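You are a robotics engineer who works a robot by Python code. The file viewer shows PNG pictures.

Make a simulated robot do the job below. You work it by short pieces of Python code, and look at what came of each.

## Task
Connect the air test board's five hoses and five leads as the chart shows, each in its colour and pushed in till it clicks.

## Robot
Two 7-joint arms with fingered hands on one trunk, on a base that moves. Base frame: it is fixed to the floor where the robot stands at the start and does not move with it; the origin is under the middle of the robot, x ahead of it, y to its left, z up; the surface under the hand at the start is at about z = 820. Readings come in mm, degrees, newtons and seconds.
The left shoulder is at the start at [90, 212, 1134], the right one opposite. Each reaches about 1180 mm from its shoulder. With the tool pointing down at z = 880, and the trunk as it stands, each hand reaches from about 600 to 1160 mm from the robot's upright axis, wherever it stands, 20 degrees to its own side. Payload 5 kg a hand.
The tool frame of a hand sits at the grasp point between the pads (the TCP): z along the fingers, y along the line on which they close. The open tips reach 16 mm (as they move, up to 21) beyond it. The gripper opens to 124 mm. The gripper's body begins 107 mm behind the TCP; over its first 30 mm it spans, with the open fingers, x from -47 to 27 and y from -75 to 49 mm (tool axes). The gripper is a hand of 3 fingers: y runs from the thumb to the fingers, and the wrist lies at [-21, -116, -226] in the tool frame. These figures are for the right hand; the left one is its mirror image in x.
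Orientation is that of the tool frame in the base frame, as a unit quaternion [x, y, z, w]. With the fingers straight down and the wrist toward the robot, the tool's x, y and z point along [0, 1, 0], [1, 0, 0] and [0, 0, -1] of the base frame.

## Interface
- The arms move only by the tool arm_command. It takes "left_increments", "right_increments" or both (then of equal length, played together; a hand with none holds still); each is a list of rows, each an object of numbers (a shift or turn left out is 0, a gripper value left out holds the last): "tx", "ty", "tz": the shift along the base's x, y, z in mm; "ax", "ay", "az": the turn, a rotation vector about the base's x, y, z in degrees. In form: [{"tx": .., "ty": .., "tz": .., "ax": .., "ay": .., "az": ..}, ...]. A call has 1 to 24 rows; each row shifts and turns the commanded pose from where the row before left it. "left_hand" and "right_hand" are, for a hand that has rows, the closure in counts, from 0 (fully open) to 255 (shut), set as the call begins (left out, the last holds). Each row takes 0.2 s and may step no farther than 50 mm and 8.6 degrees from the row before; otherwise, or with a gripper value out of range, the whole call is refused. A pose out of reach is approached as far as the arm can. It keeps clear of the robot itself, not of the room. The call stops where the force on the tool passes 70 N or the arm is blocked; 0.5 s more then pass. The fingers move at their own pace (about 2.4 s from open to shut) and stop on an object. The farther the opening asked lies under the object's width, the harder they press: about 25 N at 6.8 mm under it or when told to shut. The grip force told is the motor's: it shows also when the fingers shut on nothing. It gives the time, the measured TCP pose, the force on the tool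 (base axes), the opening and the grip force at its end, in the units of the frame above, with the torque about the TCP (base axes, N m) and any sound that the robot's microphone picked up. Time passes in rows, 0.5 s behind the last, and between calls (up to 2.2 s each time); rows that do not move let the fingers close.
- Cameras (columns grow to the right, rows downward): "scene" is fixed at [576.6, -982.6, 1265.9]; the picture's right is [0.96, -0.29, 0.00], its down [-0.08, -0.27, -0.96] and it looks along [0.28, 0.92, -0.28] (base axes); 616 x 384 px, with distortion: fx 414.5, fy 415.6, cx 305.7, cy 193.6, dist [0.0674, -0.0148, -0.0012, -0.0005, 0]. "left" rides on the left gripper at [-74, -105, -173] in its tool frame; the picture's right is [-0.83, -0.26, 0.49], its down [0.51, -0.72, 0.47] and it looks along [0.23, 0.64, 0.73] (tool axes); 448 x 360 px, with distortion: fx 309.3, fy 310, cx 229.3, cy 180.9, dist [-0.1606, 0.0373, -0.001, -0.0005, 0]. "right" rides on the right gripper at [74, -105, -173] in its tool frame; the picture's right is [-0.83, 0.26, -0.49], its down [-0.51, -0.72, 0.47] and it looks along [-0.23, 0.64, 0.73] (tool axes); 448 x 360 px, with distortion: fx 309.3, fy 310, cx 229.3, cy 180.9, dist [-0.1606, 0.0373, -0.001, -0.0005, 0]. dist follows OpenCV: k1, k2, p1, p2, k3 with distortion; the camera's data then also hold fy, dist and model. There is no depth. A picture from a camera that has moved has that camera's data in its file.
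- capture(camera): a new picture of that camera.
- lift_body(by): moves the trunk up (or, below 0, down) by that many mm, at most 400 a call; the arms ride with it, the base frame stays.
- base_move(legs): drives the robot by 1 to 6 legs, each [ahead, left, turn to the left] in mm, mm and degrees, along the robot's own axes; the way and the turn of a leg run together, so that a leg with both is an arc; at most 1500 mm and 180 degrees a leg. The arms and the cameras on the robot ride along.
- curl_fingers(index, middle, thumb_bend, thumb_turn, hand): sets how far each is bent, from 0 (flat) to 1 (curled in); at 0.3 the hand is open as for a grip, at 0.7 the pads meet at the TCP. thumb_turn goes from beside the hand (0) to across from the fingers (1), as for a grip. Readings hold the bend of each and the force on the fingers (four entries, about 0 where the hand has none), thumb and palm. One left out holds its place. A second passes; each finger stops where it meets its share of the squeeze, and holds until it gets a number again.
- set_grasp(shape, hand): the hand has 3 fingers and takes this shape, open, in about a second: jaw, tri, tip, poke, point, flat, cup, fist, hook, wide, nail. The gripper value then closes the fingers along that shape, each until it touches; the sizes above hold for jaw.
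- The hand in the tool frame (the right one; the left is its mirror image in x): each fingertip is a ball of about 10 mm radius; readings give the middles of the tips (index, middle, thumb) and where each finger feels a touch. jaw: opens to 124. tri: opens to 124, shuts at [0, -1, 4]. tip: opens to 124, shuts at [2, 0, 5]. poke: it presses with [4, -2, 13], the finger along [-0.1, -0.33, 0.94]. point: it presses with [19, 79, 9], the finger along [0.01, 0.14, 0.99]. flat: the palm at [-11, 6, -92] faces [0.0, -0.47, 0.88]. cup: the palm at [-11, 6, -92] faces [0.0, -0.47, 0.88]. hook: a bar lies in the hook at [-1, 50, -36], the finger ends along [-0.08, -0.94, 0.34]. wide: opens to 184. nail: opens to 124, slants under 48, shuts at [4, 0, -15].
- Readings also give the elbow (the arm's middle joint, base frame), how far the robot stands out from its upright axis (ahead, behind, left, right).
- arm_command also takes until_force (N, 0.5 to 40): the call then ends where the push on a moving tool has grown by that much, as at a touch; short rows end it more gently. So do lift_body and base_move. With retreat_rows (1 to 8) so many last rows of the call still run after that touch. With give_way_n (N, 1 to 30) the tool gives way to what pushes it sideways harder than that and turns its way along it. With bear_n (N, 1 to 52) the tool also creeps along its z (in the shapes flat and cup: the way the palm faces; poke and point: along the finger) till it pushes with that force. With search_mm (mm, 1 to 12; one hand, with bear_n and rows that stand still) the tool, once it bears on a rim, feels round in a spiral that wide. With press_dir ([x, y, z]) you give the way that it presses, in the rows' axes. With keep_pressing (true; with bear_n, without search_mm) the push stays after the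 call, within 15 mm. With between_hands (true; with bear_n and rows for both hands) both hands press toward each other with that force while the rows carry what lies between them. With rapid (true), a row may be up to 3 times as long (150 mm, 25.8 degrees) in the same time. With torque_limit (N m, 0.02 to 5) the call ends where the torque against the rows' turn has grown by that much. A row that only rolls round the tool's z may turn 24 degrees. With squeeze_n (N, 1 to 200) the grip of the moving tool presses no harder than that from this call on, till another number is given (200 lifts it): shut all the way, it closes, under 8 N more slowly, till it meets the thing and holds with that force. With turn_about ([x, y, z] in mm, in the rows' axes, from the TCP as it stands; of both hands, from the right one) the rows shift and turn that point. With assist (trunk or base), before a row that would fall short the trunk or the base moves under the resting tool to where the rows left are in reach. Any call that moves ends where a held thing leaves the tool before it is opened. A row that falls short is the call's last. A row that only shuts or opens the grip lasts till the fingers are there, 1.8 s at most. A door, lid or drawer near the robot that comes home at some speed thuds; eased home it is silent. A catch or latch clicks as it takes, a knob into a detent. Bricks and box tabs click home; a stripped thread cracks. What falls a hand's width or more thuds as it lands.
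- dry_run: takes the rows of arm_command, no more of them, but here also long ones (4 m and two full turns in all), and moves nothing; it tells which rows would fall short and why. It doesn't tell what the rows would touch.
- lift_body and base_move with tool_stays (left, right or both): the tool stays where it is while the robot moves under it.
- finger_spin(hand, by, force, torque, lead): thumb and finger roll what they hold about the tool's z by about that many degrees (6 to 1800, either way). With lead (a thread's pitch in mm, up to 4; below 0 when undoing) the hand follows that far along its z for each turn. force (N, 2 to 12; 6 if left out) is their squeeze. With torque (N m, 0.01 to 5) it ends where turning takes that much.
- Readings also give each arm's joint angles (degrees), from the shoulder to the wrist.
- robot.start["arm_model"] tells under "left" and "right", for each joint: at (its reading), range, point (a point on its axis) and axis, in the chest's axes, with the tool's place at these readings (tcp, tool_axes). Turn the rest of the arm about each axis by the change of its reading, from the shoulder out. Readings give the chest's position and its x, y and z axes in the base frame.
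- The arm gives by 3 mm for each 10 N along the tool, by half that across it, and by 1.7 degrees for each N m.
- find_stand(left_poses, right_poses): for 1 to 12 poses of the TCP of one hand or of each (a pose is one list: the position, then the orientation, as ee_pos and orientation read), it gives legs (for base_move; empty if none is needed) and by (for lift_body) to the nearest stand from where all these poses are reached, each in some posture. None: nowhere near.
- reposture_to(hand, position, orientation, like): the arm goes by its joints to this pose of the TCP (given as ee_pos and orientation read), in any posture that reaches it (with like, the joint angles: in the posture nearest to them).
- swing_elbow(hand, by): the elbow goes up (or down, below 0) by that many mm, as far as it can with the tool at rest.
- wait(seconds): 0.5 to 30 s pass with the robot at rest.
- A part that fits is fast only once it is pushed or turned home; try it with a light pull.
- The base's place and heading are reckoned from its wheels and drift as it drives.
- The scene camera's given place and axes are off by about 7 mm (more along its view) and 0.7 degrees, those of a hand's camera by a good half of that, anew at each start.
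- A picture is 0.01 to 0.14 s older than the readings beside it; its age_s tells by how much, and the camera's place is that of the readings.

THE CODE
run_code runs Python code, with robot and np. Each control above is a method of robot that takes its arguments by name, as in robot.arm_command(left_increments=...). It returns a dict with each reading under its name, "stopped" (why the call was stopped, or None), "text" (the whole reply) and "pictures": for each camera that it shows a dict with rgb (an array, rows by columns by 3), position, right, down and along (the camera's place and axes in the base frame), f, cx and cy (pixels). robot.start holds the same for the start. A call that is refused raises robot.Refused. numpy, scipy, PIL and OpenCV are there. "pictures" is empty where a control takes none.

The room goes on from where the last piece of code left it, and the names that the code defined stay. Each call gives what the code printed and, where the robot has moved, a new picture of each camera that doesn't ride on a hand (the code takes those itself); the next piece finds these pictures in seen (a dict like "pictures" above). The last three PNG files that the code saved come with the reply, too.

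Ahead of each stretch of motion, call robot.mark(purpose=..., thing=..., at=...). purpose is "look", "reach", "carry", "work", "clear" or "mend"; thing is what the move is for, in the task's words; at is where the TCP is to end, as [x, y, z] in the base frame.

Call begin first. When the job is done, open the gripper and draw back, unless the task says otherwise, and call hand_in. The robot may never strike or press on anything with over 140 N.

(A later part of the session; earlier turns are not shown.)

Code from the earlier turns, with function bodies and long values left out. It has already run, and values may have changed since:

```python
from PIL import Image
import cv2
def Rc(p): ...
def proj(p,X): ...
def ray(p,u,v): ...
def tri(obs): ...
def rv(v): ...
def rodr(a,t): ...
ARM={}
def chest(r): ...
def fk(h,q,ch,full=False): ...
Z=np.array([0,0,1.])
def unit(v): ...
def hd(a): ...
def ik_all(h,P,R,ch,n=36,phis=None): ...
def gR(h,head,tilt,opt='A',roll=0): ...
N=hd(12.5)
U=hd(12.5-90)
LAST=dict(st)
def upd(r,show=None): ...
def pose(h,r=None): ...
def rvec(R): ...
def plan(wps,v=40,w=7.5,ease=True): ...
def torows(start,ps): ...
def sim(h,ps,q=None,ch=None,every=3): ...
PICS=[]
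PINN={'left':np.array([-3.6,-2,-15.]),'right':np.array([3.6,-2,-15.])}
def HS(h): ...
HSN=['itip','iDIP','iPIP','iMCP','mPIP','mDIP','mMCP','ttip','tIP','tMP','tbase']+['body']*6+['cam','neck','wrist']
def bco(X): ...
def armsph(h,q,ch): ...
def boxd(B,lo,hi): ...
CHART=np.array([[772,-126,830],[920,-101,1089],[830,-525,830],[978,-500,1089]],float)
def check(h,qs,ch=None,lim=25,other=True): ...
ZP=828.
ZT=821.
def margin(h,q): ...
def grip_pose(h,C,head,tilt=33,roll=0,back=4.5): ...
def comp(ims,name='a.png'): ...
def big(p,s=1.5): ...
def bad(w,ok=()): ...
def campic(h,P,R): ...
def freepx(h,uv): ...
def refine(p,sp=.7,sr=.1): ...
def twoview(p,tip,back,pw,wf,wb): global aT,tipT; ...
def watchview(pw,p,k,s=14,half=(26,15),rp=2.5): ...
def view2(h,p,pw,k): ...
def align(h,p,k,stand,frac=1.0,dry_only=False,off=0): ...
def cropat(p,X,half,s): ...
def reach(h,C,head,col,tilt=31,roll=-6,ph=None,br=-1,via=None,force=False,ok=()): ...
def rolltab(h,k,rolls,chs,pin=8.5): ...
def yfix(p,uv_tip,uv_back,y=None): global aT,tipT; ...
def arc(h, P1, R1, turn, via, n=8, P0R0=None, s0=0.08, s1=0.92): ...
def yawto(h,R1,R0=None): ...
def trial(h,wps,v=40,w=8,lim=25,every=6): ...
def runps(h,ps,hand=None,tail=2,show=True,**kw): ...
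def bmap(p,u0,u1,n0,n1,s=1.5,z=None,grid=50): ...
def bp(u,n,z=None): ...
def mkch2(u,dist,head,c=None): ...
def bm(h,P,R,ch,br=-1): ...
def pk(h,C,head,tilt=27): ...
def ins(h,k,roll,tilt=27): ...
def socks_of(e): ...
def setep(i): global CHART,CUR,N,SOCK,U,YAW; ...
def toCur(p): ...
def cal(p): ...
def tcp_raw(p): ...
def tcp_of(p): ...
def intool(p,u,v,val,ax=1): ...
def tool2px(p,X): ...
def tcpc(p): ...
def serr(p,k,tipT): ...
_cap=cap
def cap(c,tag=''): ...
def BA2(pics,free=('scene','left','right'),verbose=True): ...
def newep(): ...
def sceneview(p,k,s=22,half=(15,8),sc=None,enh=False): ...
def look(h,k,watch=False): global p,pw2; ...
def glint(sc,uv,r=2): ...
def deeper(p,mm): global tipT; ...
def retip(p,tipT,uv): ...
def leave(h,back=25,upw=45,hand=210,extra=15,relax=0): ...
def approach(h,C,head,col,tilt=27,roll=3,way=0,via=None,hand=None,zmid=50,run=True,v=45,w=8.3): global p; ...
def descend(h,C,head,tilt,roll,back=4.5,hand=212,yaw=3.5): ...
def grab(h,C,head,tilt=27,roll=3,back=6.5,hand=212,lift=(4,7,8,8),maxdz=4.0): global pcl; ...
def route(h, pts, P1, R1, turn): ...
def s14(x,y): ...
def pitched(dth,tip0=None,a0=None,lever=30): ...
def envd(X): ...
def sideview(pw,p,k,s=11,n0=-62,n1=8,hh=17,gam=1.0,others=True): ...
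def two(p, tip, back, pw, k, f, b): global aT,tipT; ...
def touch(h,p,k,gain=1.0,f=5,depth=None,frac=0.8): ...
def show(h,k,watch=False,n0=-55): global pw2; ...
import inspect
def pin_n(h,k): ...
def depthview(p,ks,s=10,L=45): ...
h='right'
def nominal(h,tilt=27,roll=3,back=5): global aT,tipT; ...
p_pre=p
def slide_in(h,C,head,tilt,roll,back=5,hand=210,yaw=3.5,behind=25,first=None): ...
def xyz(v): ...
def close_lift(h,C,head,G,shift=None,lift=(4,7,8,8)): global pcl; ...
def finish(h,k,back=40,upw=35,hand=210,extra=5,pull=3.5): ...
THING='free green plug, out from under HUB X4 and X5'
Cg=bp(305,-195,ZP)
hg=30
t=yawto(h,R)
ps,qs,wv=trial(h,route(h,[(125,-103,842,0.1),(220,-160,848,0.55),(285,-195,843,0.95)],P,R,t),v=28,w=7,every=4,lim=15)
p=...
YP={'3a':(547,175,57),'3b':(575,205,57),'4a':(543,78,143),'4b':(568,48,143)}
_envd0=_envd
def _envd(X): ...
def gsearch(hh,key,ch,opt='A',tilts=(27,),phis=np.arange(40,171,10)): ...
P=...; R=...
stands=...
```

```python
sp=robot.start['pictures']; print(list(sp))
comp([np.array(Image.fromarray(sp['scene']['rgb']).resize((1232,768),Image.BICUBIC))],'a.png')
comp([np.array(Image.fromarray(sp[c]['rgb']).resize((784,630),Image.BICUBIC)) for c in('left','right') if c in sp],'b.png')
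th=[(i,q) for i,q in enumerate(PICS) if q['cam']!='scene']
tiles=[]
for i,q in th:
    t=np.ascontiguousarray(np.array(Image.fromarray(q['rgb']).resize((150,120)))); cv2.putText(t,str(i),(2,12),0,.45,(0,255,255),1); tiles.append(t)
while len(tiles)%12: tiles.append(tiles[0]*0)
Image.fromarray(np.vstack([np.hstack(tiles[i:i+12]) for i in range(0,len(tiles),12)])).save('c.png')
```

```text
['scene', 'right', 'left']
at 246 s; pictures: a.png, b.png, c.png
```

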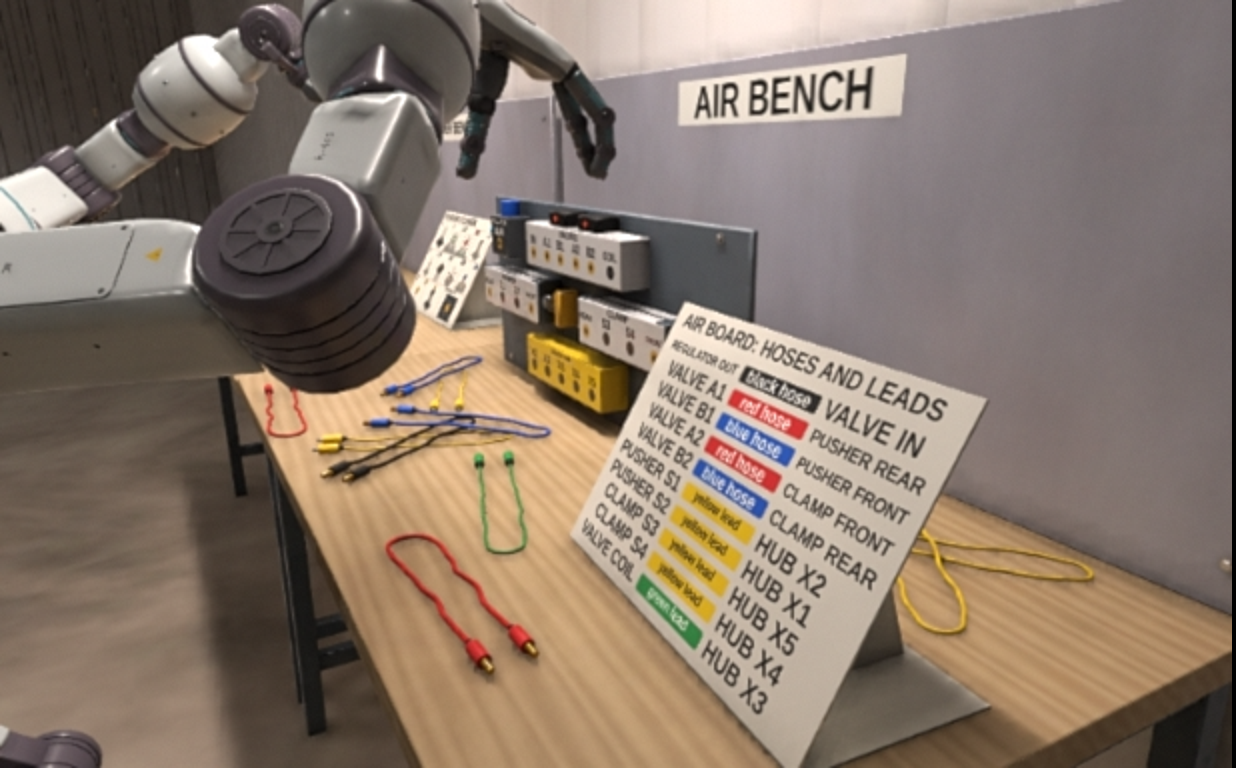

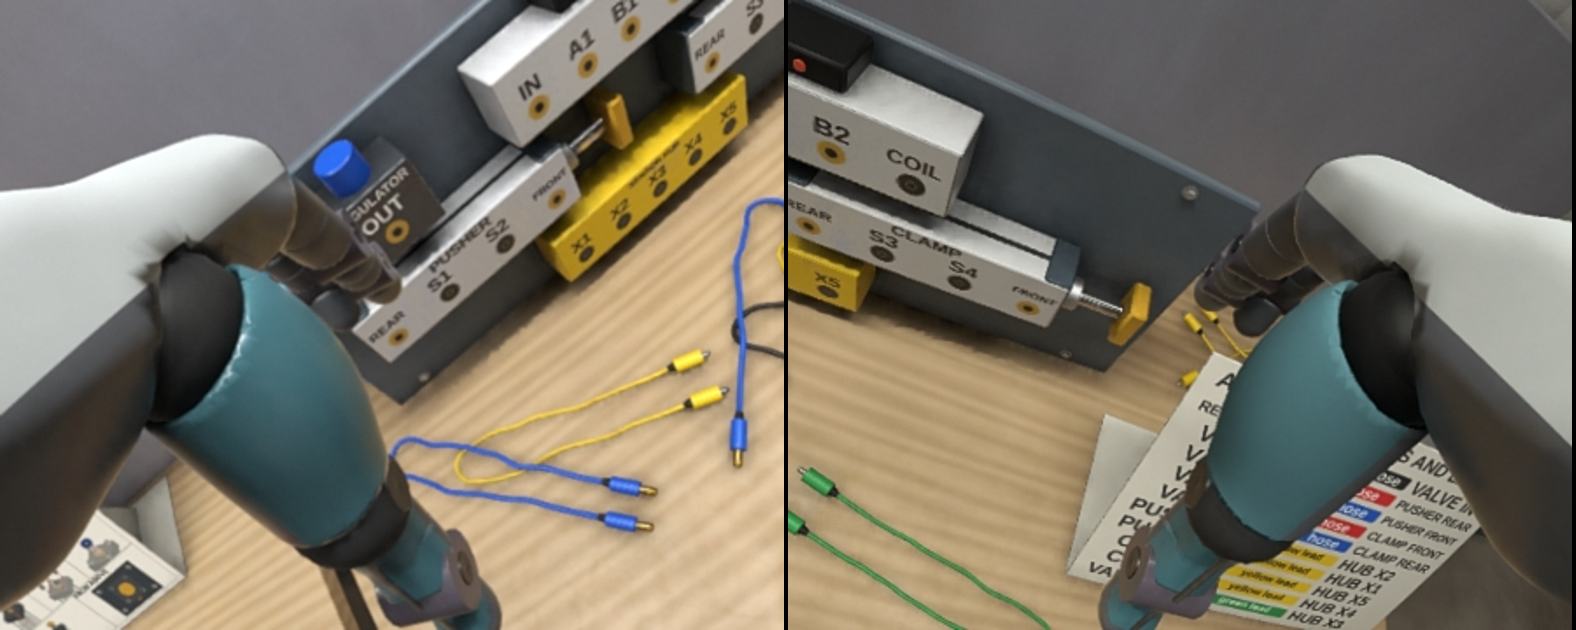

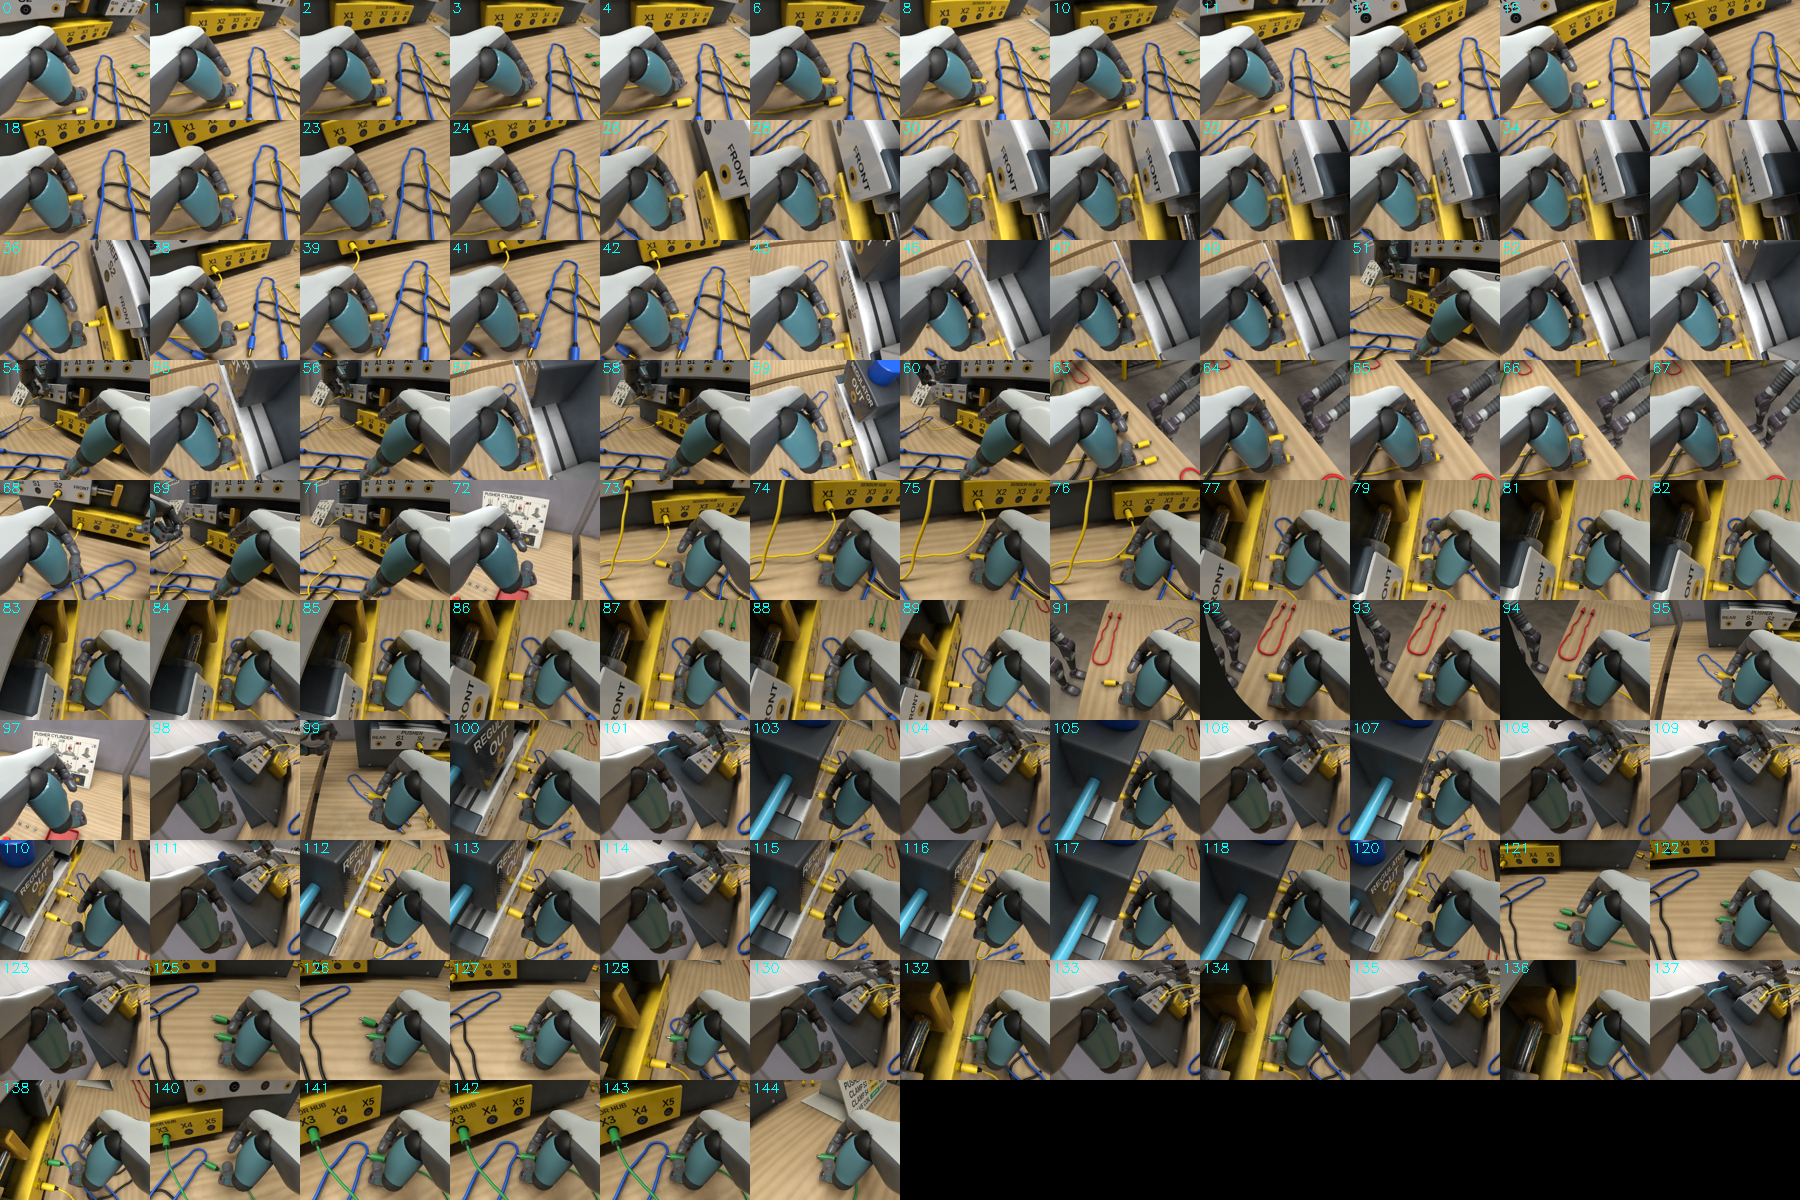

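```python
comp([big(PICS[63],2),big(PICS[91],2)],'a.png')
comp([bmap(PICS[63],-600,2000,-2000,-200,s=0.33,z=1,grid=200),bmap(PICS[91],-1800,600,-2000,-200,s=0.33,z=1,grid=200)],'b.png')
print(PICS[63].get('ep'),PICS[91].get('ep'), bco(np.zeros(3)), bco(np.array([-87,553.5,0])))
```

```text
None 1 [[ 125.69992978 -923.094739      0.        ]] [[-433.22152207 -883.87662249    0.        ]]
at 246 s; pictures: a.png, b.png
```

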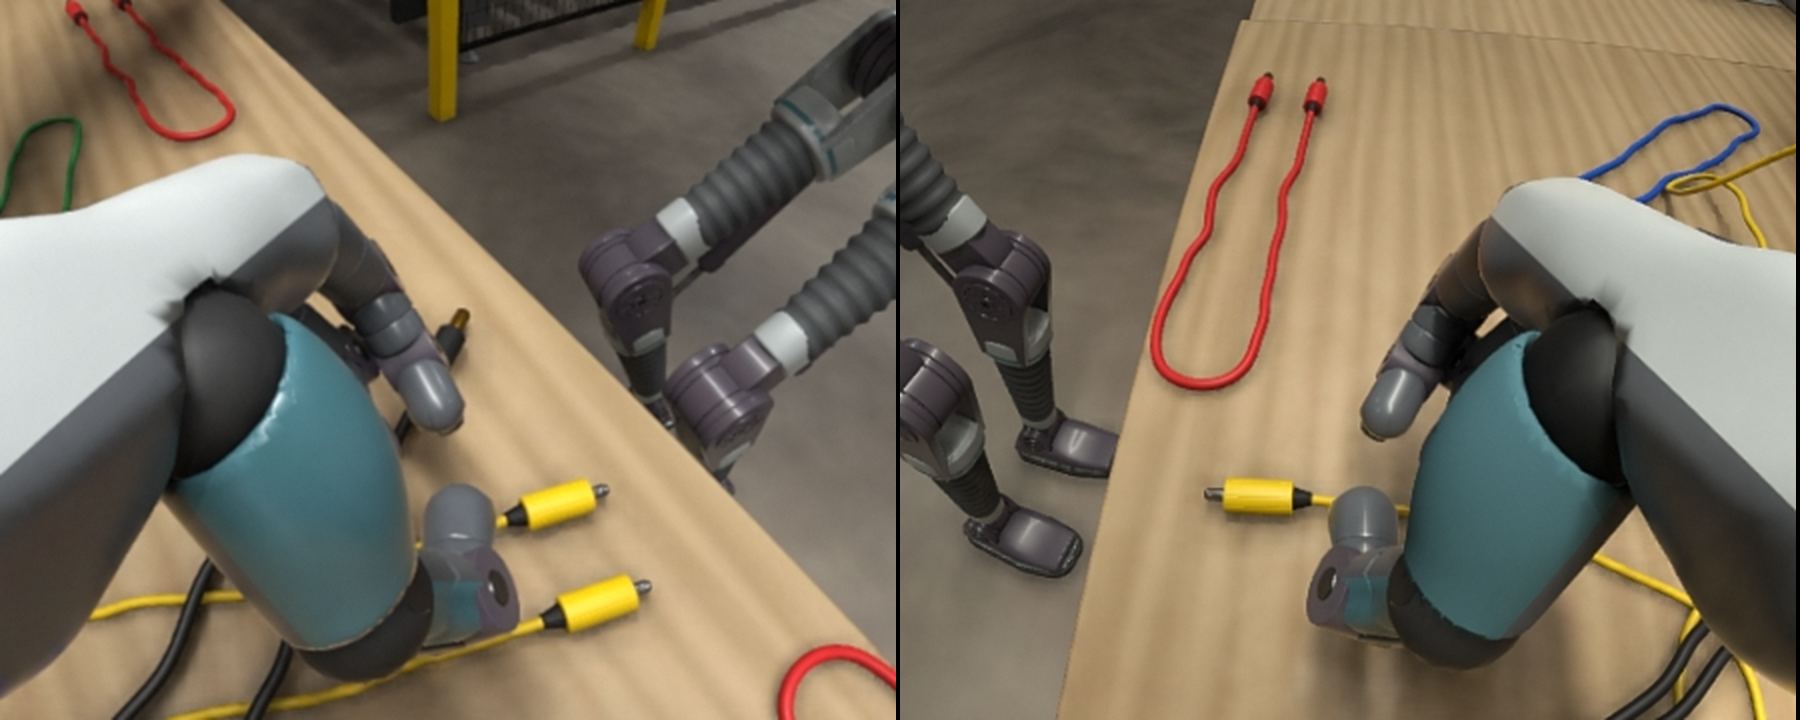

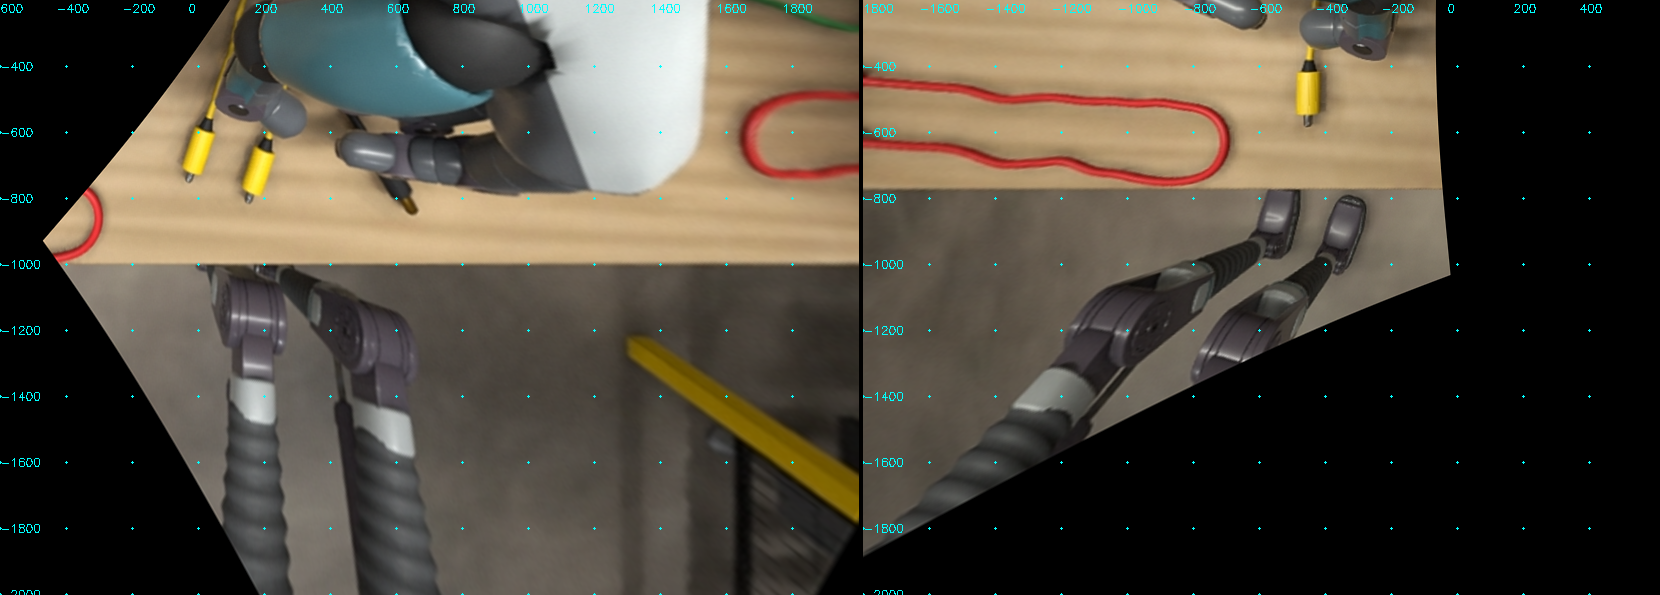

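```python
print(ARM['right']['d4'].max(), np.linalg.norm(ARM['right']['pt'][3]-ARM['right']['S']), np.linalg.norm(ARM['right']['W']-ARM['right']['pt'][3]))
def _envd(X):
    D=_envd0(X); B=bco(X); D['wall']=boxd(B,[-3000,262,0],[3000,400,1520])
    a=unit(np.array([0,-38.,235])); b=np.cross([1.,0,0],a); Q=(B-np.array([505,-22,ZT]))@np.c_[[1.,0,0],a,b]
    D['strut']=boxd(Q,[0,0,-3],[245,240,3]); return D
def gsearch(hh,key,ch,tilts=(27,15,0,-15,-27),phis=np.arange(30,181,10)):
    u,n,hd_=YP[key]; Cc=bp(u,n,ZP); out=[]
    for opt in 'AB':
      for tilt in tilts:
        R=gR(hh,hd_,tilt,opt,0); P=Cc-3*hd(hd_)+3*Z-R@PINN[hh]
        X,r_=HS(hh); D=envd(P+X@R.T)
        if min((d-r_).min() for k_,d in D.items() if k_!='table')<0 or (D['table']-r_).min()<-3: continue
        for ph,q,m,E in ik_all(hh,P,R,ch,phis=phis):
            if m<5: continue
            X,r_,nm=armsph(hh,q,ch); D=envd(X); c=min((d-r_).min() for k_,d in D.items() if k_!='table')
            out.append((min(m,c,40),round(m),round(c),ph,q.round(),tilt,opt))
    out.sort(key=lambda s:-s[0]); return out[0] if out else None
stands=[(u,-700,13) for u in(350,600,850)]+[(1050,-680,40),(1150,-550,70),(1170,-350,90),(1170,-150,103)]
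for st_ in stands:
    ch=mkch2(st_[0],-st_[1],st_[2]); o=[]
    for hh in('left','right'):
        for key in YP:
            b=gsearch(hh,key,ch); o.append(f"{hh[0]}{key}:"+(f"{b[6]}{b[5]} m{b[1]}c{b[2]}@{b[3]}{'+' if b[4][5]>0 else '-'}" if b else 'x'))
    print(st_,' | '.join(o))
```

```text
922.797553618392 479.7331549934817 443.064509975692
(350, -700, 13) l3a:B27 m22c-43@70- | l3b:B27 m11c-43@40- | l4a:B15 m6c-78@100- | l4b:x | r3a:A-27 m26c-18@100- | r3b:A0 m13c3@130+ | r4a:B15 m15c13@130- | r4b:B15 m16c22@120+
(600, -700, 13) l3a:B27 m49c-53@80- | l3b:B27 m12c-37@130- | l4a:B27 m12c-33@130+ | l4b:A15 m12c2@130- | r3a:A15 m12c-35@130+ | r3b:A0 m13c4@130- | r4a:A27 m12c-15@130+ | r4b:B15 m12c10@130+
(850, -700, 13) l3a:B27 m11c-47@130+ | l3b:B15 m13c-32@130- | l4a:A0 m5c-22@140- | l4b:A15 m17c13@130- | r3a:x | r3b:x | r4a:A27 m9c-14@120+ | r4b:x
(1050, -680, 40) l3a:B27 m15c-59@120- | l3b:B27 m5c-70@140+ | l4a:B15 m13c-37@130- | l4b:x | r3a:x | r3b:x | r4a:A27 m34c20@70- | r4b:x
(1150, -550, 70) l3a:x | l3b:x | l4a:B15 m14c-36@120+ | l4b:x | r3a:A15 m24c15@90- | r3b:A27 m23c14@120+ | r4a:A27 m50c35@40- | r4b:B27 m21c22@120+
(1170, -350, 90) l3a:B27 m7c-63@130+ | l3b:B27 m6c-63@120+ | l4a:B15 m6c-29@140+ | l4b:x | r3a:A-27 m15c8@130- | r3b:A0 m8c-28@130- | r4a:A27 m37c35@30- | r4b:B27 m11c5@40-
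(1170, -150, 103) l3a:B27 m12c-51@130+ | l3b:B15 m8c-13@130+ | l4a:B27 m5c-24@140+ | l4b:A15 m6c-6@100- | r3a:A15 m8c-113@130- | r3b:A15 m10c-112@100- | r4a:A15 m25c-73@30- | r4b:B15 m7c-77@30-
at 246 s; pictures: none, as the robot has not moved
```

```python
h='right'
P,R=pose(h); R2=gR(h,25,12,'A',0); P2=bp(330,-130,1270)
ps,qs,wv=trial(h,[(P+15*Z,R),(P+90*Z-15*N,R),(P2,R2)],v=45,w=8,every=3,lim=30)
pc=campic(h,P2,R2); print(bco(pc['position']).round(), proj(pc,[bp(*YP[k_][:2],ZP) for k_ in YP]+[bp(1150,-550,0),bp(1330,-1250,0),bp(1600,-300,0)]).round())
```

```text
0 [749. -15. 839.] [ 71.  60. -75.  74.  37. -44. 107.] m 65 elb [ 182.  -51. 1191.] wr [ 591.   18. 1035.]
3 [749. -18. 963.] [ 79.  64. -74.  82.  44. -56. 101.] m 59 elb [ 171.  -71. 1241.] wr [ 598.   21. 1163.]
6 [ 777.  -19. 1086.] [ 90.  61. -72.  79.  48. -71.  91.] m 44 elb [ 208.  -57. 1279.] wr [ 642.   35. 1295.]
9 [ 805.  -21. 1210.] [101.  54. -71.  70.  49. -83.  82.] m 32 elb [ 260.  -24. 1327.] wr [ 686.   48. 1424.]
11 [ 819.  -21. 1270.] [107.  50. -71.  63.  48. -87.  76.] m 28 elb [ 288.    2. 1357.] wr [ 708.   55. 1486.]
rows 12 min margin 28 {('table', 'itip'): (23, 0), ('table', 'iDIP'): (28, 0), ('table', 'ttip'): (23, 0), ('table', 'tIP'): (30, 0)}
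[[ 219. -116. 1455.]] [[106. 178.]
 [104. 164.]
 [137. 202.]
 [154. 202.]
 [289. 267.]
 [393. 303.]
 [280. 191.]]
at 246 s; pictures: none, as the robot has not moved
```

```python
P,R=pose('right'); R2=gR('right',25,12,'A',0); P2=bp(430,-140,1275)
psR,qsR,wv=trial('right',[(P+15*Z,R),(P+110*Z-15*N,R),(P+330*Z+20*U,rv(np.radians(rvec(R2@R.T))*.7)@R),(P2,R2)],v=45,w=8,every=4,lim=30)
Pl,Rl=pose('left'); b0=np.array([-87,553.5,0]); print(Pl-b0)
psL,qsL,wv=trial('left',[(Pl-50*N+25*Z,Rl),(b0+[620,300,1170],Rl)],v=40,w=8,every=3,lim=30)
```

```text
0 [749. -14. 839.] [ 71.  60. -75.  74.  37. -44. 107.] m 65 elb [ 182.  -50. 1191.] wr [ 591.   18. 1035.]
4 [ 743.  -23. 1006.] [ 82.  66. -73.  84.  46. -61.  98.] m 54 elb [ 167.  -77. 1257.] wr [ 596.   20. 1209.]
8 [ 767.  -48. 1167.] [ 96.  61. -70.  77.  50. -79.  84.] m 36 elb [ 213.  -57. 1308.] wr [ 644.   17. 1379.]
12 [ 831. -121. 1275.] [109.  48. -70.  46.  49. -79.  64.] m 36 elb [ 299.   14. 1370.] wr [ 721.  -45. 1491.]
rows 13 min margin 35 {('table', 'itip'): (23, 0), ('table', 'iDIP'): (28, 0), ('table', 'ttip'): (23, 0), ('table', 'tIP'): (30, 0)}
[879.3 235.2 976.8]
0 [774. 785. 986.] [ 74.  53. -77.  78.  13.  28.  41.] m 66 elb [ 224. 1126. 1177.] wr [ 619.  979. 1041.]
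3 [ 686.  798. 1048.] [ 71.  65. -74.  97.  16.  21.  40.] m 47 elb [ 149. 1186. 1215.] wr [ 531.  992. 1103.]
6 [ 602.  829. 1115.] [ 71.  78. -71. 111.  19.  19.  41.] m 33 elb [  67. 1227. 1271.] wr [ 447. 1023. 1171.]
9 [ 533.  854. 1170.] [ 71.  89. -70. 120.  21.  20.  43.] m 24 elb [  -7. 1245. 1323.] wr [ 378. 1047. 1225.]
rows 10 min margin 24 {}
at 246 s; pictures: none, as the robot has not moved
```

```python
def both(psL,psR,tail=1,lh=None,rh=None,delayL=0,delayR=0,**kw):
    a=[{'tx':0.}]*delayL+(torows(pose('left'),psL) if len(psL) else []); b=[{'tx':0.}]*delayR+(torows(pose('right'),psR) if len(psR) else []); n=max(len(a),len(b))+tail
    a+= [{'tx':0.}]*(n-len(a)); b+=[{'tx':0.}]*(n-len(b)); m=int(np.ceil(n/np.ceil(n/24)))
    for i in range(0,n,m):
        A={'left_increments':a[i:i+m],'right_increments':b[i:i+m]}
        if i==0 and lh is not None: A['left_hand']=int(lh)
        if i==0 and rh is not None: A['right_hand']=int(rh)
        r=upd(robot.arm_command(**A,**kw))
        if r['stopped']: break
    upd(r,'left'); upd(r,'right'); return r
robot.mark(purpose='clear',thing=THING,at=list(map(float,P2)))
r=both(psL,psR,rh=210,delayR=2,tail=2)
p=cap('right','over chart'); pl=cap('left','travel')
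comp([big(p,2),big(pl,1.4)],'a.png'); comp([bmap(p,380,950,-120,290,s=2,grid=50)],'b.png')
```

```text
t 249.4 stop None P [533.3, 852.1, 1171.6] F [0.4, -0.1, 0.5] M [-0.01, -0.02, 0.03] open 22.7 grip 0.1
   q [69.1, 88.2, -68.1, 119.6, 20.9, 20.1, 43.1] elb [-4.5, 1243.2, 1324.1] tips [[-4.6, 22.0, -14.6], [13.0, -4.8, -56.6], [-2.6, -22.3, -16.2]] ff [0.0, 0.0, 0.0, 0.1, 0.0, 0.0]
    ["left joints allow a turn about the tool's z of: [260.0, -10.0]", "right joints allow a turn about the tool's z of: [30.0, -80.0]"]
t 249.4 stop None P [833.7, -119.6, 1275.9] F [0.6, 0.6, -0.1] M [0.01, 0.04, 0.02] open 22.1 grip 0.1
   q [108.2, 47.1, -69.4, 45.2, 48.2, -79.4, 63.9] elb [298.3, 17.9, 1365.7] tips [[5.3, 21.8, -14.5], [-12.6, -4.8, -57.0], [3.1, -22.0, -16.7]] ff [0.0, 0.0, 0.0, 0.0, 0.0, 0.0]
    ["left joints allow a turn about the tool's z of: [260.0, -10.0]", "right joints allow a turn about the tool's z of: [30.0, -80.0]"]
at 249 s; pictures: scene, a.png, b.png
```

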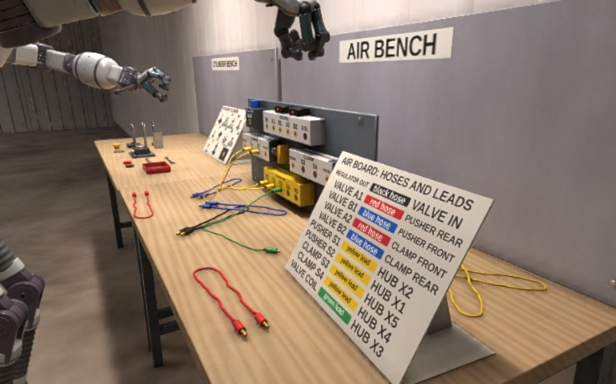

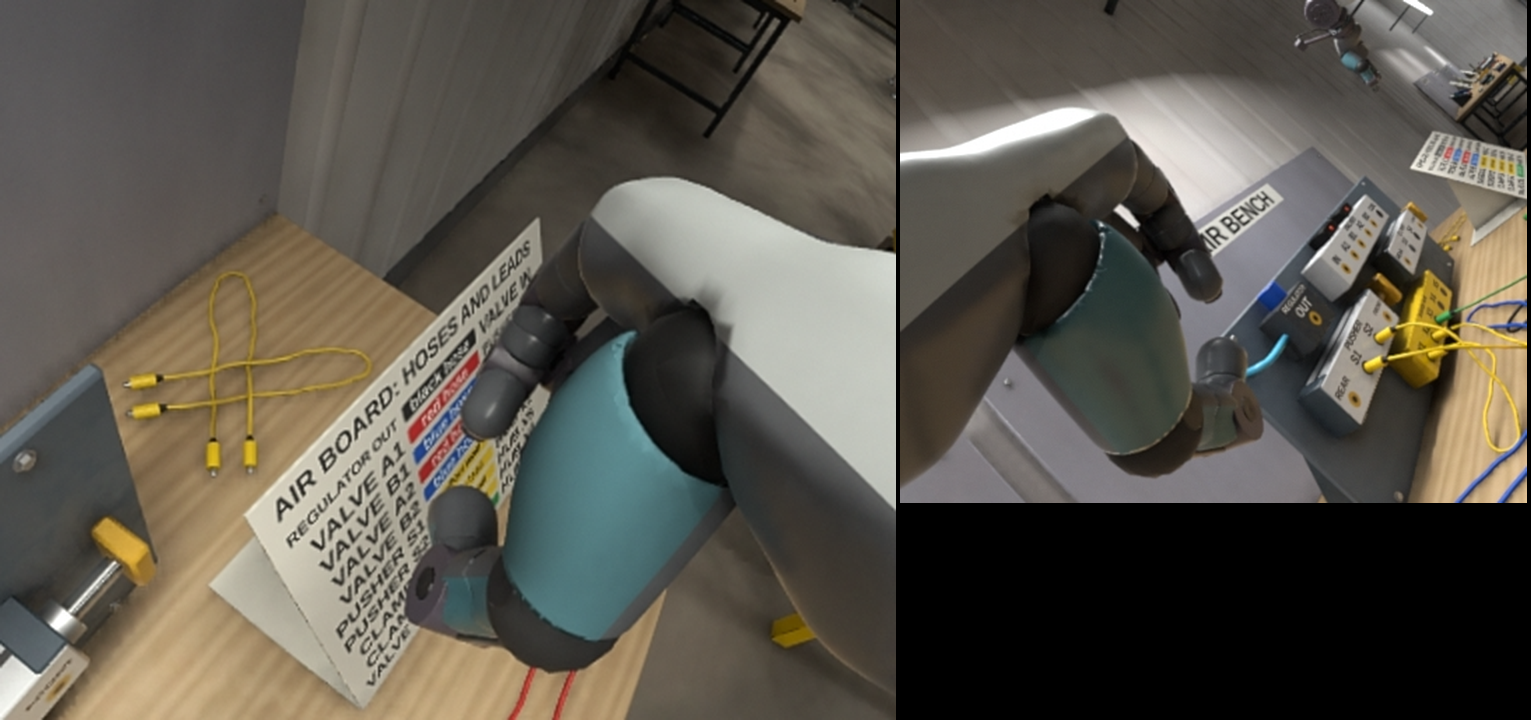

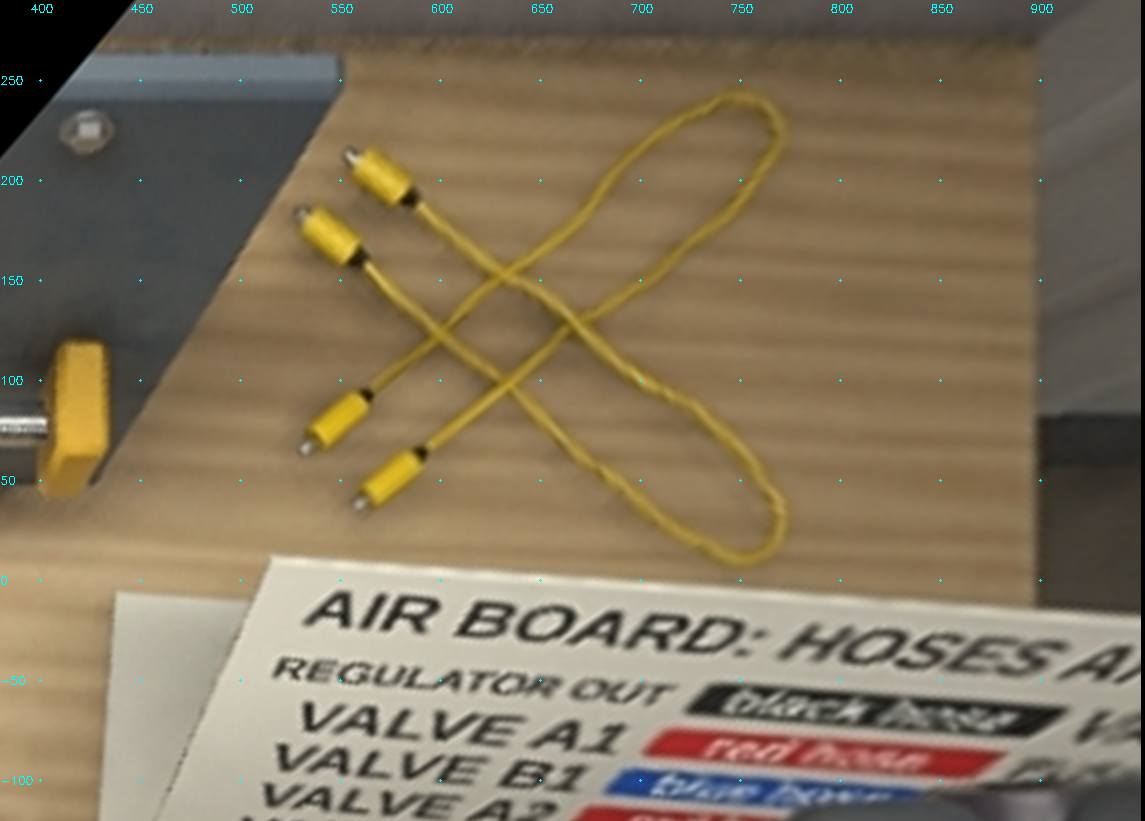

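```python
sc=cap('scene')
s0=dict(robot.start['pictures']['scene']); s0['cam']='scene'; s0['ep']=0
for nm,a,b in(('TL',(247/2-.25,515/2-.25),(685/2-.25,302/2-.25)),('TR',(540/2-.25,217/2-.25),(987/2-.25,398/2-.25)),('BL',(362/2-.25,708/2-.25),(571/2-.25,535/2-.25))):
    o=tri([(cal(p),a),(cal(sc),b)]) if False else None
    d1=ray(cal(p),*a); d2=ray(cal(sc),*b); c1=cal(p)['position']; c2=cal(sc)['position']; t=np.linalg.lstsq(np.c_[d1,-d2],c2-c1,rcond=None)[0]
    print(nm,bco(c1+d1*t[0]).round(),bco(c2+d2*t[1]).round())
for uv in[(989/2,707/2),(905/2,648/2),(815/2,767/2),(1232/2,665/2),(1035/2,767/2)]:
    d=ray(cal(sc),*uv); c=cal(sc)['position']; print(uv,bco(c+d*(824-c[2])/d[2]).round())
print(bco(CHART).round())
comp([bmap(p,600,3400,-1800,700,s=0.33,z=1,grid=200),bmap(sc,100,950,-480,40,s=1)])
```

```text
TL [[ 436.  -47. 1086.]] [[ 437.  -47. 1086.]]
TR [[ 857.  -77. 1086.]] [[ 857.  -77. 1088.]]
BL [[ 426. -195.  825.]] [[ 426. -195.  825.]]
(494.5, 353.5) [[862. -37. 824.]]
(452.5, 324.0) [[774. -33. 824.]]
(407.5, 383.5) [[ 846. -204.  824.]]
(616.0, 332.5) [[922. 190. 824.]]
(517.5, 383.5) [[921. -65. 824.]]
[[ 428. -195.  830.]
 [ 436.  -46. 1089.]
 [ 830. -227.  830.]
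 [ 838.  -77. 1089.]]
at 249 s; pictures: a.png
```

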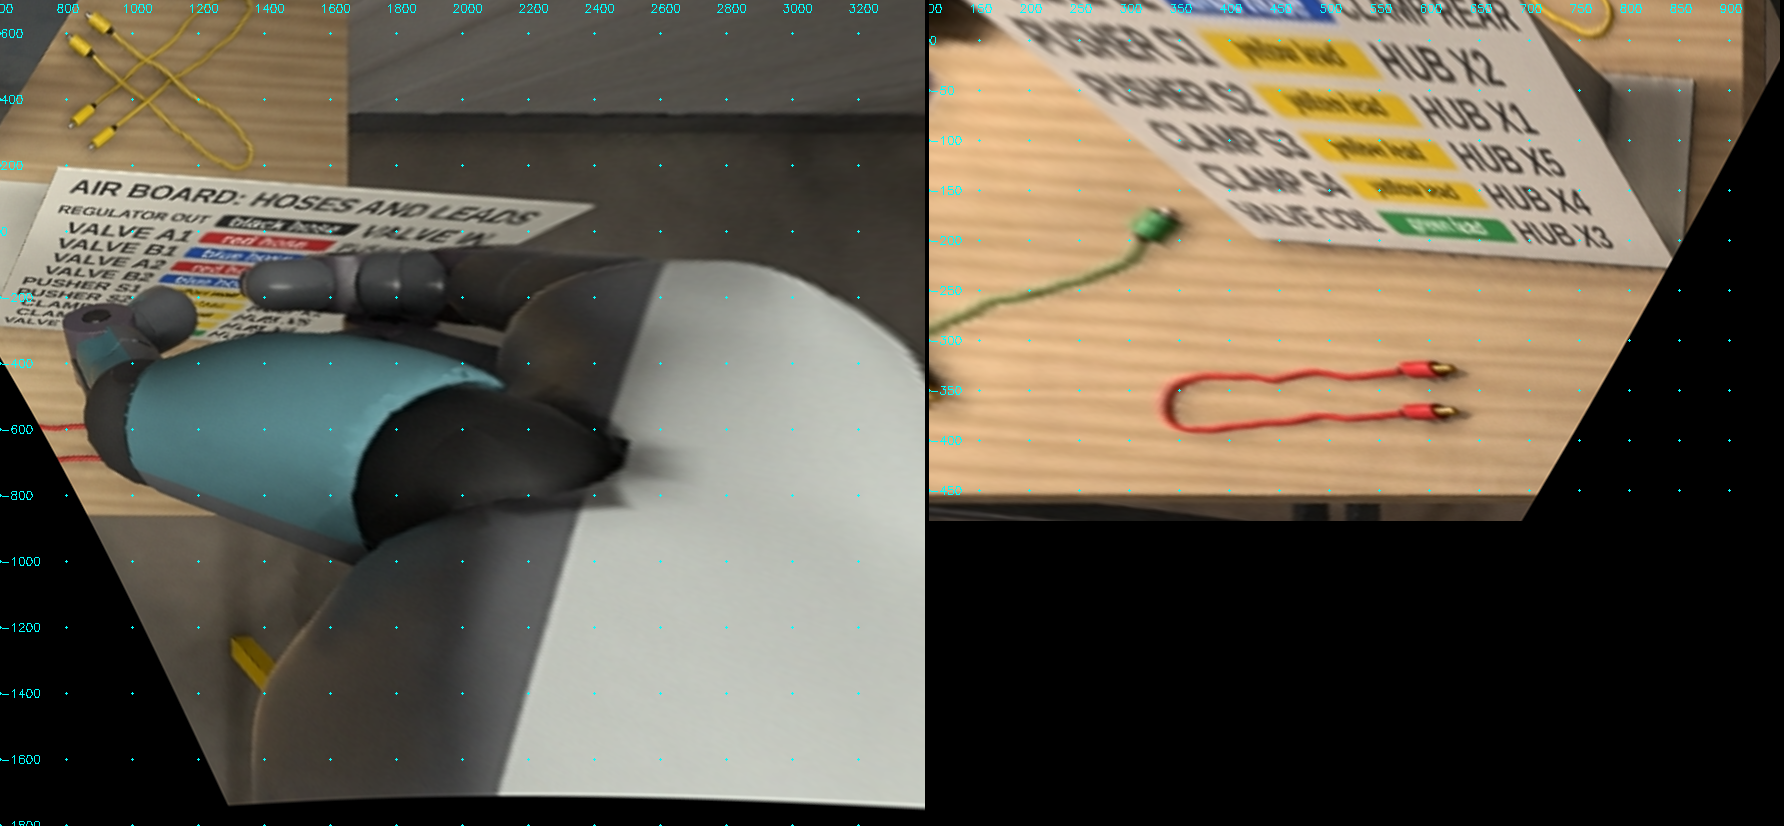

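```python
YP={'3a':(545,175,60),'3b':(571,203,60),'4a':(549,79,144),'4b':(575,50,144)}
CB=np.array([[426,-195,825],[436,-47,1086],[847,-226,825.]])
def _envd(X):
    B=bco(X)
    D={'table':boxd(B,[-1800,-454,780],[912,300,ZT]),'board':boxd(B,[-380,0,ZT],[430,70,1162]),'wall':np.minimum(boxd(B,[-3000,266,700],[912,400,1520]),boxd(B,[-3000,330,0],[4000,500,3000]))}
    e1=unit(CB[2]-CB[0]); e2=CB[1]-CB[0]; L2=np.linalg.norm(e2); e2=unit(e2-e1*(e1@e2)); e3=np.cross(e1,e2)
    D['chart']=boxd((B-CB[0])@np.c_[e1,e2,e3],[0,0,-3],[423,L2,3])
    a=unit(np.array([-3,-42.,245])); Q=(B-np.array([515,-13,ZT]))@np.c_[e1,a,np.cross(e1,a)]
    D['strut']=boxd(Q,[0,0,-3],[260,245,3]); return D
print(bco(cal(sc)['position']).round())
for i in(63,len(PICS)-2,137):
    q=PICS[i]; print(i,q['cam'],proj(cal(q),[cal(sc)['position']*[1,1,0]+z*Z for z in(0,600,1266)]).round().tolist())
def gs2(hh,key,ch,opts='A',tilts=(31,27,20,12,5),rolls=(3,),phis=np.arange(20,141,10),yaw=(0,)):
    u,n,hd_=YP[key]; Cc=bp(u,n,ZP); out=[]
    for opt in opts:
      for tilt in tilts:
        for roll in rolls:
          R=gR(hh,hd_,tilt,opt,roll); P=Cc-4*hd(hd_)+3*Z-R@PINN[hh]
          for ph,q,m,E in ik_all(hh,P,R,ch,phis=phis):
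            if m<8: continue
            X,r_,nm=armsph(hh,q,ch); D=envd(X); cs=[((d-r_).min(),k_,nm[np.argmin(d-r_)]) for k_,d in D.items() if k_!='table']; c=min(cs); ct=(D['table']-r_)[-8:].min()
            out.append((min(m*1.5,c[0],ct,45),round(m),round(c[0]),ph,q.round(),tilt,opt,c[1:]))
    out.sort(key=lambda s:-s[0]); return out[0] if out else None
for st_ in [(u,n,hd_) for (u,n) in((1180,-650),(1200,-550),(1200,-450),(1200,-350),(1280,-550),(1280,-450),(1280,-350),(1350,-350)) for hd_ in(60,85)]:
    ch=mkch2(st_[0],-st_[1],st_[2]); o=[]
    for key in YP:
        b=gs2('right',key,ch); o.append(f"{key}:"+(f"{b[6]}{b[5]} m{b[1]}c{b[2]}{b[7][0][0]}{b[7][1]}@{b[3]}{'+' if b[4][5]>0 else '-'}" if b else 'x'))
    print(st_,' | '.join(o))
```

```text
[[1221. -578. 1264.]]
63 left [[126.0, 108.0], [93.0, -10.0], [-10000.0, -10000.0]]
147 left [[-10000.0, -10000.0], [529.0, 74.0], [429.0, -15.0]]
137 left [[-10000.0, -10000.0], [-10000.0, -10000.0], [-10000.0, -10000.0]]
(1180, -650, 60) 3a:x | 3b:A31 m15c-35sball@130- | 4a:A31 m44c45sball@60- | 4b:A31 m24c27scam@40+
(1180, -650, 85) 3a:A5 m27c5cball@110- | 3b:A27 m27c17wiPIP@100+ | 4a:A31 m65c47sball@50- | 4b:A31 m27c27scam@40+
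(1200, -550, 60) 3a:A27 m23c-18sball@100- | 3b:A20 m25c14cball@90- | 4a:A31 m38c52sball@40- | 4b:A31 m20c27scam@40+
(1200, -550, 85) 3a:A12 m26c35cball@100- | 3b:A31 m13c19wiPIP@130+ | 4a:A31 m57c54scam@40- | 4b:A31 m20c27scam@50+
(1200, -450, 60) 3a:A12 m19c26cball@100- | 3b:A31 m21c19wiPIP@120+ | 4a:A31 m34c54scam@30- | 4b:A31 m30c27scam@20-
(1200, -450, 85) 3a:A12 m28c40wiPIP@110+ | 3b:A31 m22c19wiPIP@120+ | 4a:A31 m41c45sball@20- | 4b:A31 m40c27scam@20-
(1200, -350, 60) 3a:A12 m20c40wiPIP@90+ | 3b:A31 m20c19wiPIP@120+ | 4a:A31 m32c54scam@30- | 4b:A31 m29c27scam@20-
(1200, -350, 85) 3a:A5 m12c20welbow@130+ | 3b:A27 m8c12sball@20- | 4a:A31 m39c54scam@20- | 4b:A31 m39c27scam@20-
(1280, -550, 60) 3a:x | 3b:x | 4a:A31 m32c54scam@50- | 4b:A31 m22c27scam@40+
(1280, -550, 85) 3a:A20 m29c2cball@90- | 3b:A31 m27c19wiPIP@120+ | 4a:A31 m49c47sball@30- | 4b:A31 m21c27scam@50+
(1280, -450, 60) 3a:x | 3b:A31 m13c6sball@110- | 4a:A31 m30c54scam@40- | 4b:A31 m19c27scam@60+
(1280, -450, 85) 3a:A12 m27c40wiPIP@100+ | 3b:A31 m13c19wiPIP@130+ | 4a:A31 m40c51sball@20- | 4b:A31 m40c27scam@20-
(1280, -350, 60) 3a:A27 m8c6swrist@90- | 3b:A31 m14c19wiPIP@110+ | 4a:A31 m32c54scam@50- | 4b:A31 m23c27scam@20-
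(1280, -350, 85) 3a:A12 m26c40wiPIP@110+ | 3b:A31 m22c19wiPIP@120+ | 4a:A31 m37c54scam@20- | 4b:A31 m37c27scam@20-
(1350, -350, 60) 3a:x | 3b:x | 4a:A31 m27c54scam@80- | 4b:A31 m21c27scam@30-
(1350, -350, 85) 3a:A12 m18c28cball@70- | 3b:A31 m14c19wiPIP@130+ | 4a:A31 m35c54scam@20- | 4b:A31 m35c27scam@20-
at 249 s; pictures: none, as the robot has not moved
```

```python
h='right'
def rel2(P,R,ch_from,ch_to):
    M=ch_to[1]@ch_from[1].T; return ch_to[0]+M@(P-ch_from[0]),M@R
def chat(u,n,head):
    c=chest(LAST); b=np.array(list(LAST['robot x, y, heading'][:2])+[0.]); Rz=rodr(Z,np.radians(head-LAST['robot x, y, heading'][2]))
    return bp(u,n,0)+Rz@(c[0]-b),Rz@c[1]
def simpath(h,wps,q0,ch,v=40,w=8,every=4,lim=30,other=False):
    ps=plan([fk(h,q0,ch)]+wps,v,w); qs=sim(h,ps,q0,ch,every=0)
    for i,(q,(P,R)) in enumerate(zip(qs,ps)):
        if i%every==0 or i==len(qs)-1: print('  ',i,bco(P+R@PINN[h])[0].round(),q.round(),'m',round(margin(h,q)),'elb',bco(fk(h,q,ch,True)[2][3])[0].round())
    w_=check(h,qs,ch,lim=lim,other=other); print('  min m',round(min(margin(h,q) for q in qs)),{k_:v_ for k_,v_ in w_.items() if not(k_[0]=='table' and k_[1] in HSN)}); return qs
for st_ in[(1200,-540,85),(1200,-490,85)]:
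    chT=chat(*st_); b=gs2('right','3a',chT); print(st_,b)
    C3=bp(545,175,ZP); G,Rg=grip_pose(h,C3,60,14,3,4)
    Ptr=G+450*Z-60*hd(60); Pn,Rn=rel2(Ptr,Rg,chT,chest(LAST)); print('travel rel',(Pn-b0).round())
    qs=simpath(h,[(Pn,Rn)],np.array(LAST[h+'_joint angles']),chest(LAST),every=5)
    qs=simpath(h,[(G+200*Z-25*hd(60),Rg),(G+55*Z-25*hd(60),Rg),(G,Rg)],qs[-1],chT)
```

```text
(1200, -540, 85) (np.float64(35.92661982277221), 26, 36, np.int64(100), array([ 88.,  35., -97.,  54.,  57., -86., 146.]), 12, 'A', ('chart', 'ball'))
travel rel [ 786. -451. 1266.]
   0 [ 407. -145. 1290.] [108.  49. -70.  51.  47. -83.  71.] m 32 elb [ 183. -636. 1366.]
   5 [ 232. -202. 1283.] [ 104.   48.  -69.   77.   45. -120.  121.] m -5 elb [ 181. -632. 1344.]
   7 [ 181. -219. 1281.] [ 102.   45.  -66.   81.   48. -130.  135.] m -15 elb [ 169. -615. 1334.]
  min m -15 {}
   0 [ 590.  133. 1260.] [ 100.   46.  -67.   81.   48. -128.  136.] m -13 elb [ 987.   84. 1324.]
   4 [ 574.  148. 1109.] [  90.   46.  -69.   79.   45. -117.  140.] m -2 elb [ 995.   81. 1260.]
   8 [566. 155. 957.] [  82.   43.  -72.   72.   42. -106.  143.] m 9 elb [ 991.   62. 1200.]
   12 [548. 172. 831.] [ 77.  35. -74.  55.  39. -93. 142.] m 22 elb [ 959.   19. 1153.]
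  min m -13 {('chart', 'wrist'): (27, 10)}
(1200, -490, 85) (np.float64(39.952194467792), 30, 40, np.int64(110), array([  94.,   34., -111.,   60., -113.,   85.,  -26.]), 12, 'A', ('wall', 'iPIP'))
travel rel [ 770. -404. 1266.]
   0 [ 406. -144. 1291.] [107.  49. -70.  51.  47. -83.  71.] m 32 elb [ 183. -637. 1366.]
   5 [ 222. -197. 1284.] [ 104.   48.  -69.   79.   45. -118.  118.] m -3 elb [ 182. -635. 1345.]
   8 [ 132. -223. 1281.] [ 101.   44.  -65.   85.   50. -134.  140.] m -19 elb [ 159. -603. 1327.]
  min m -19 {}
   0 [ 590.  133. 1260.] [  99.   44.  -65.   85.   49. -132.  141.] m -17 elb [ 975.  126. 1317.]
   4 [ 574.  148. 1109.] [  89.   44.  -68.   83.   46. -121.  145.] m -6 elb [ 986.  124. 1252.]
   8 [566. 155. 957.] [  81.   42.  -71.   77.   42. -109.  148.] m 6 elb [ 986.  106. 1192.]
   12 [548. 172. 831.] [ 76.  35. -74.  62.  39. -97. 147.] m 18 elb [ 961.   67. 1145.]
  min m -17 {('chart', 'wrist'): (27, 10)}
at 249 s; pictures: none, as the robot has not moved
```

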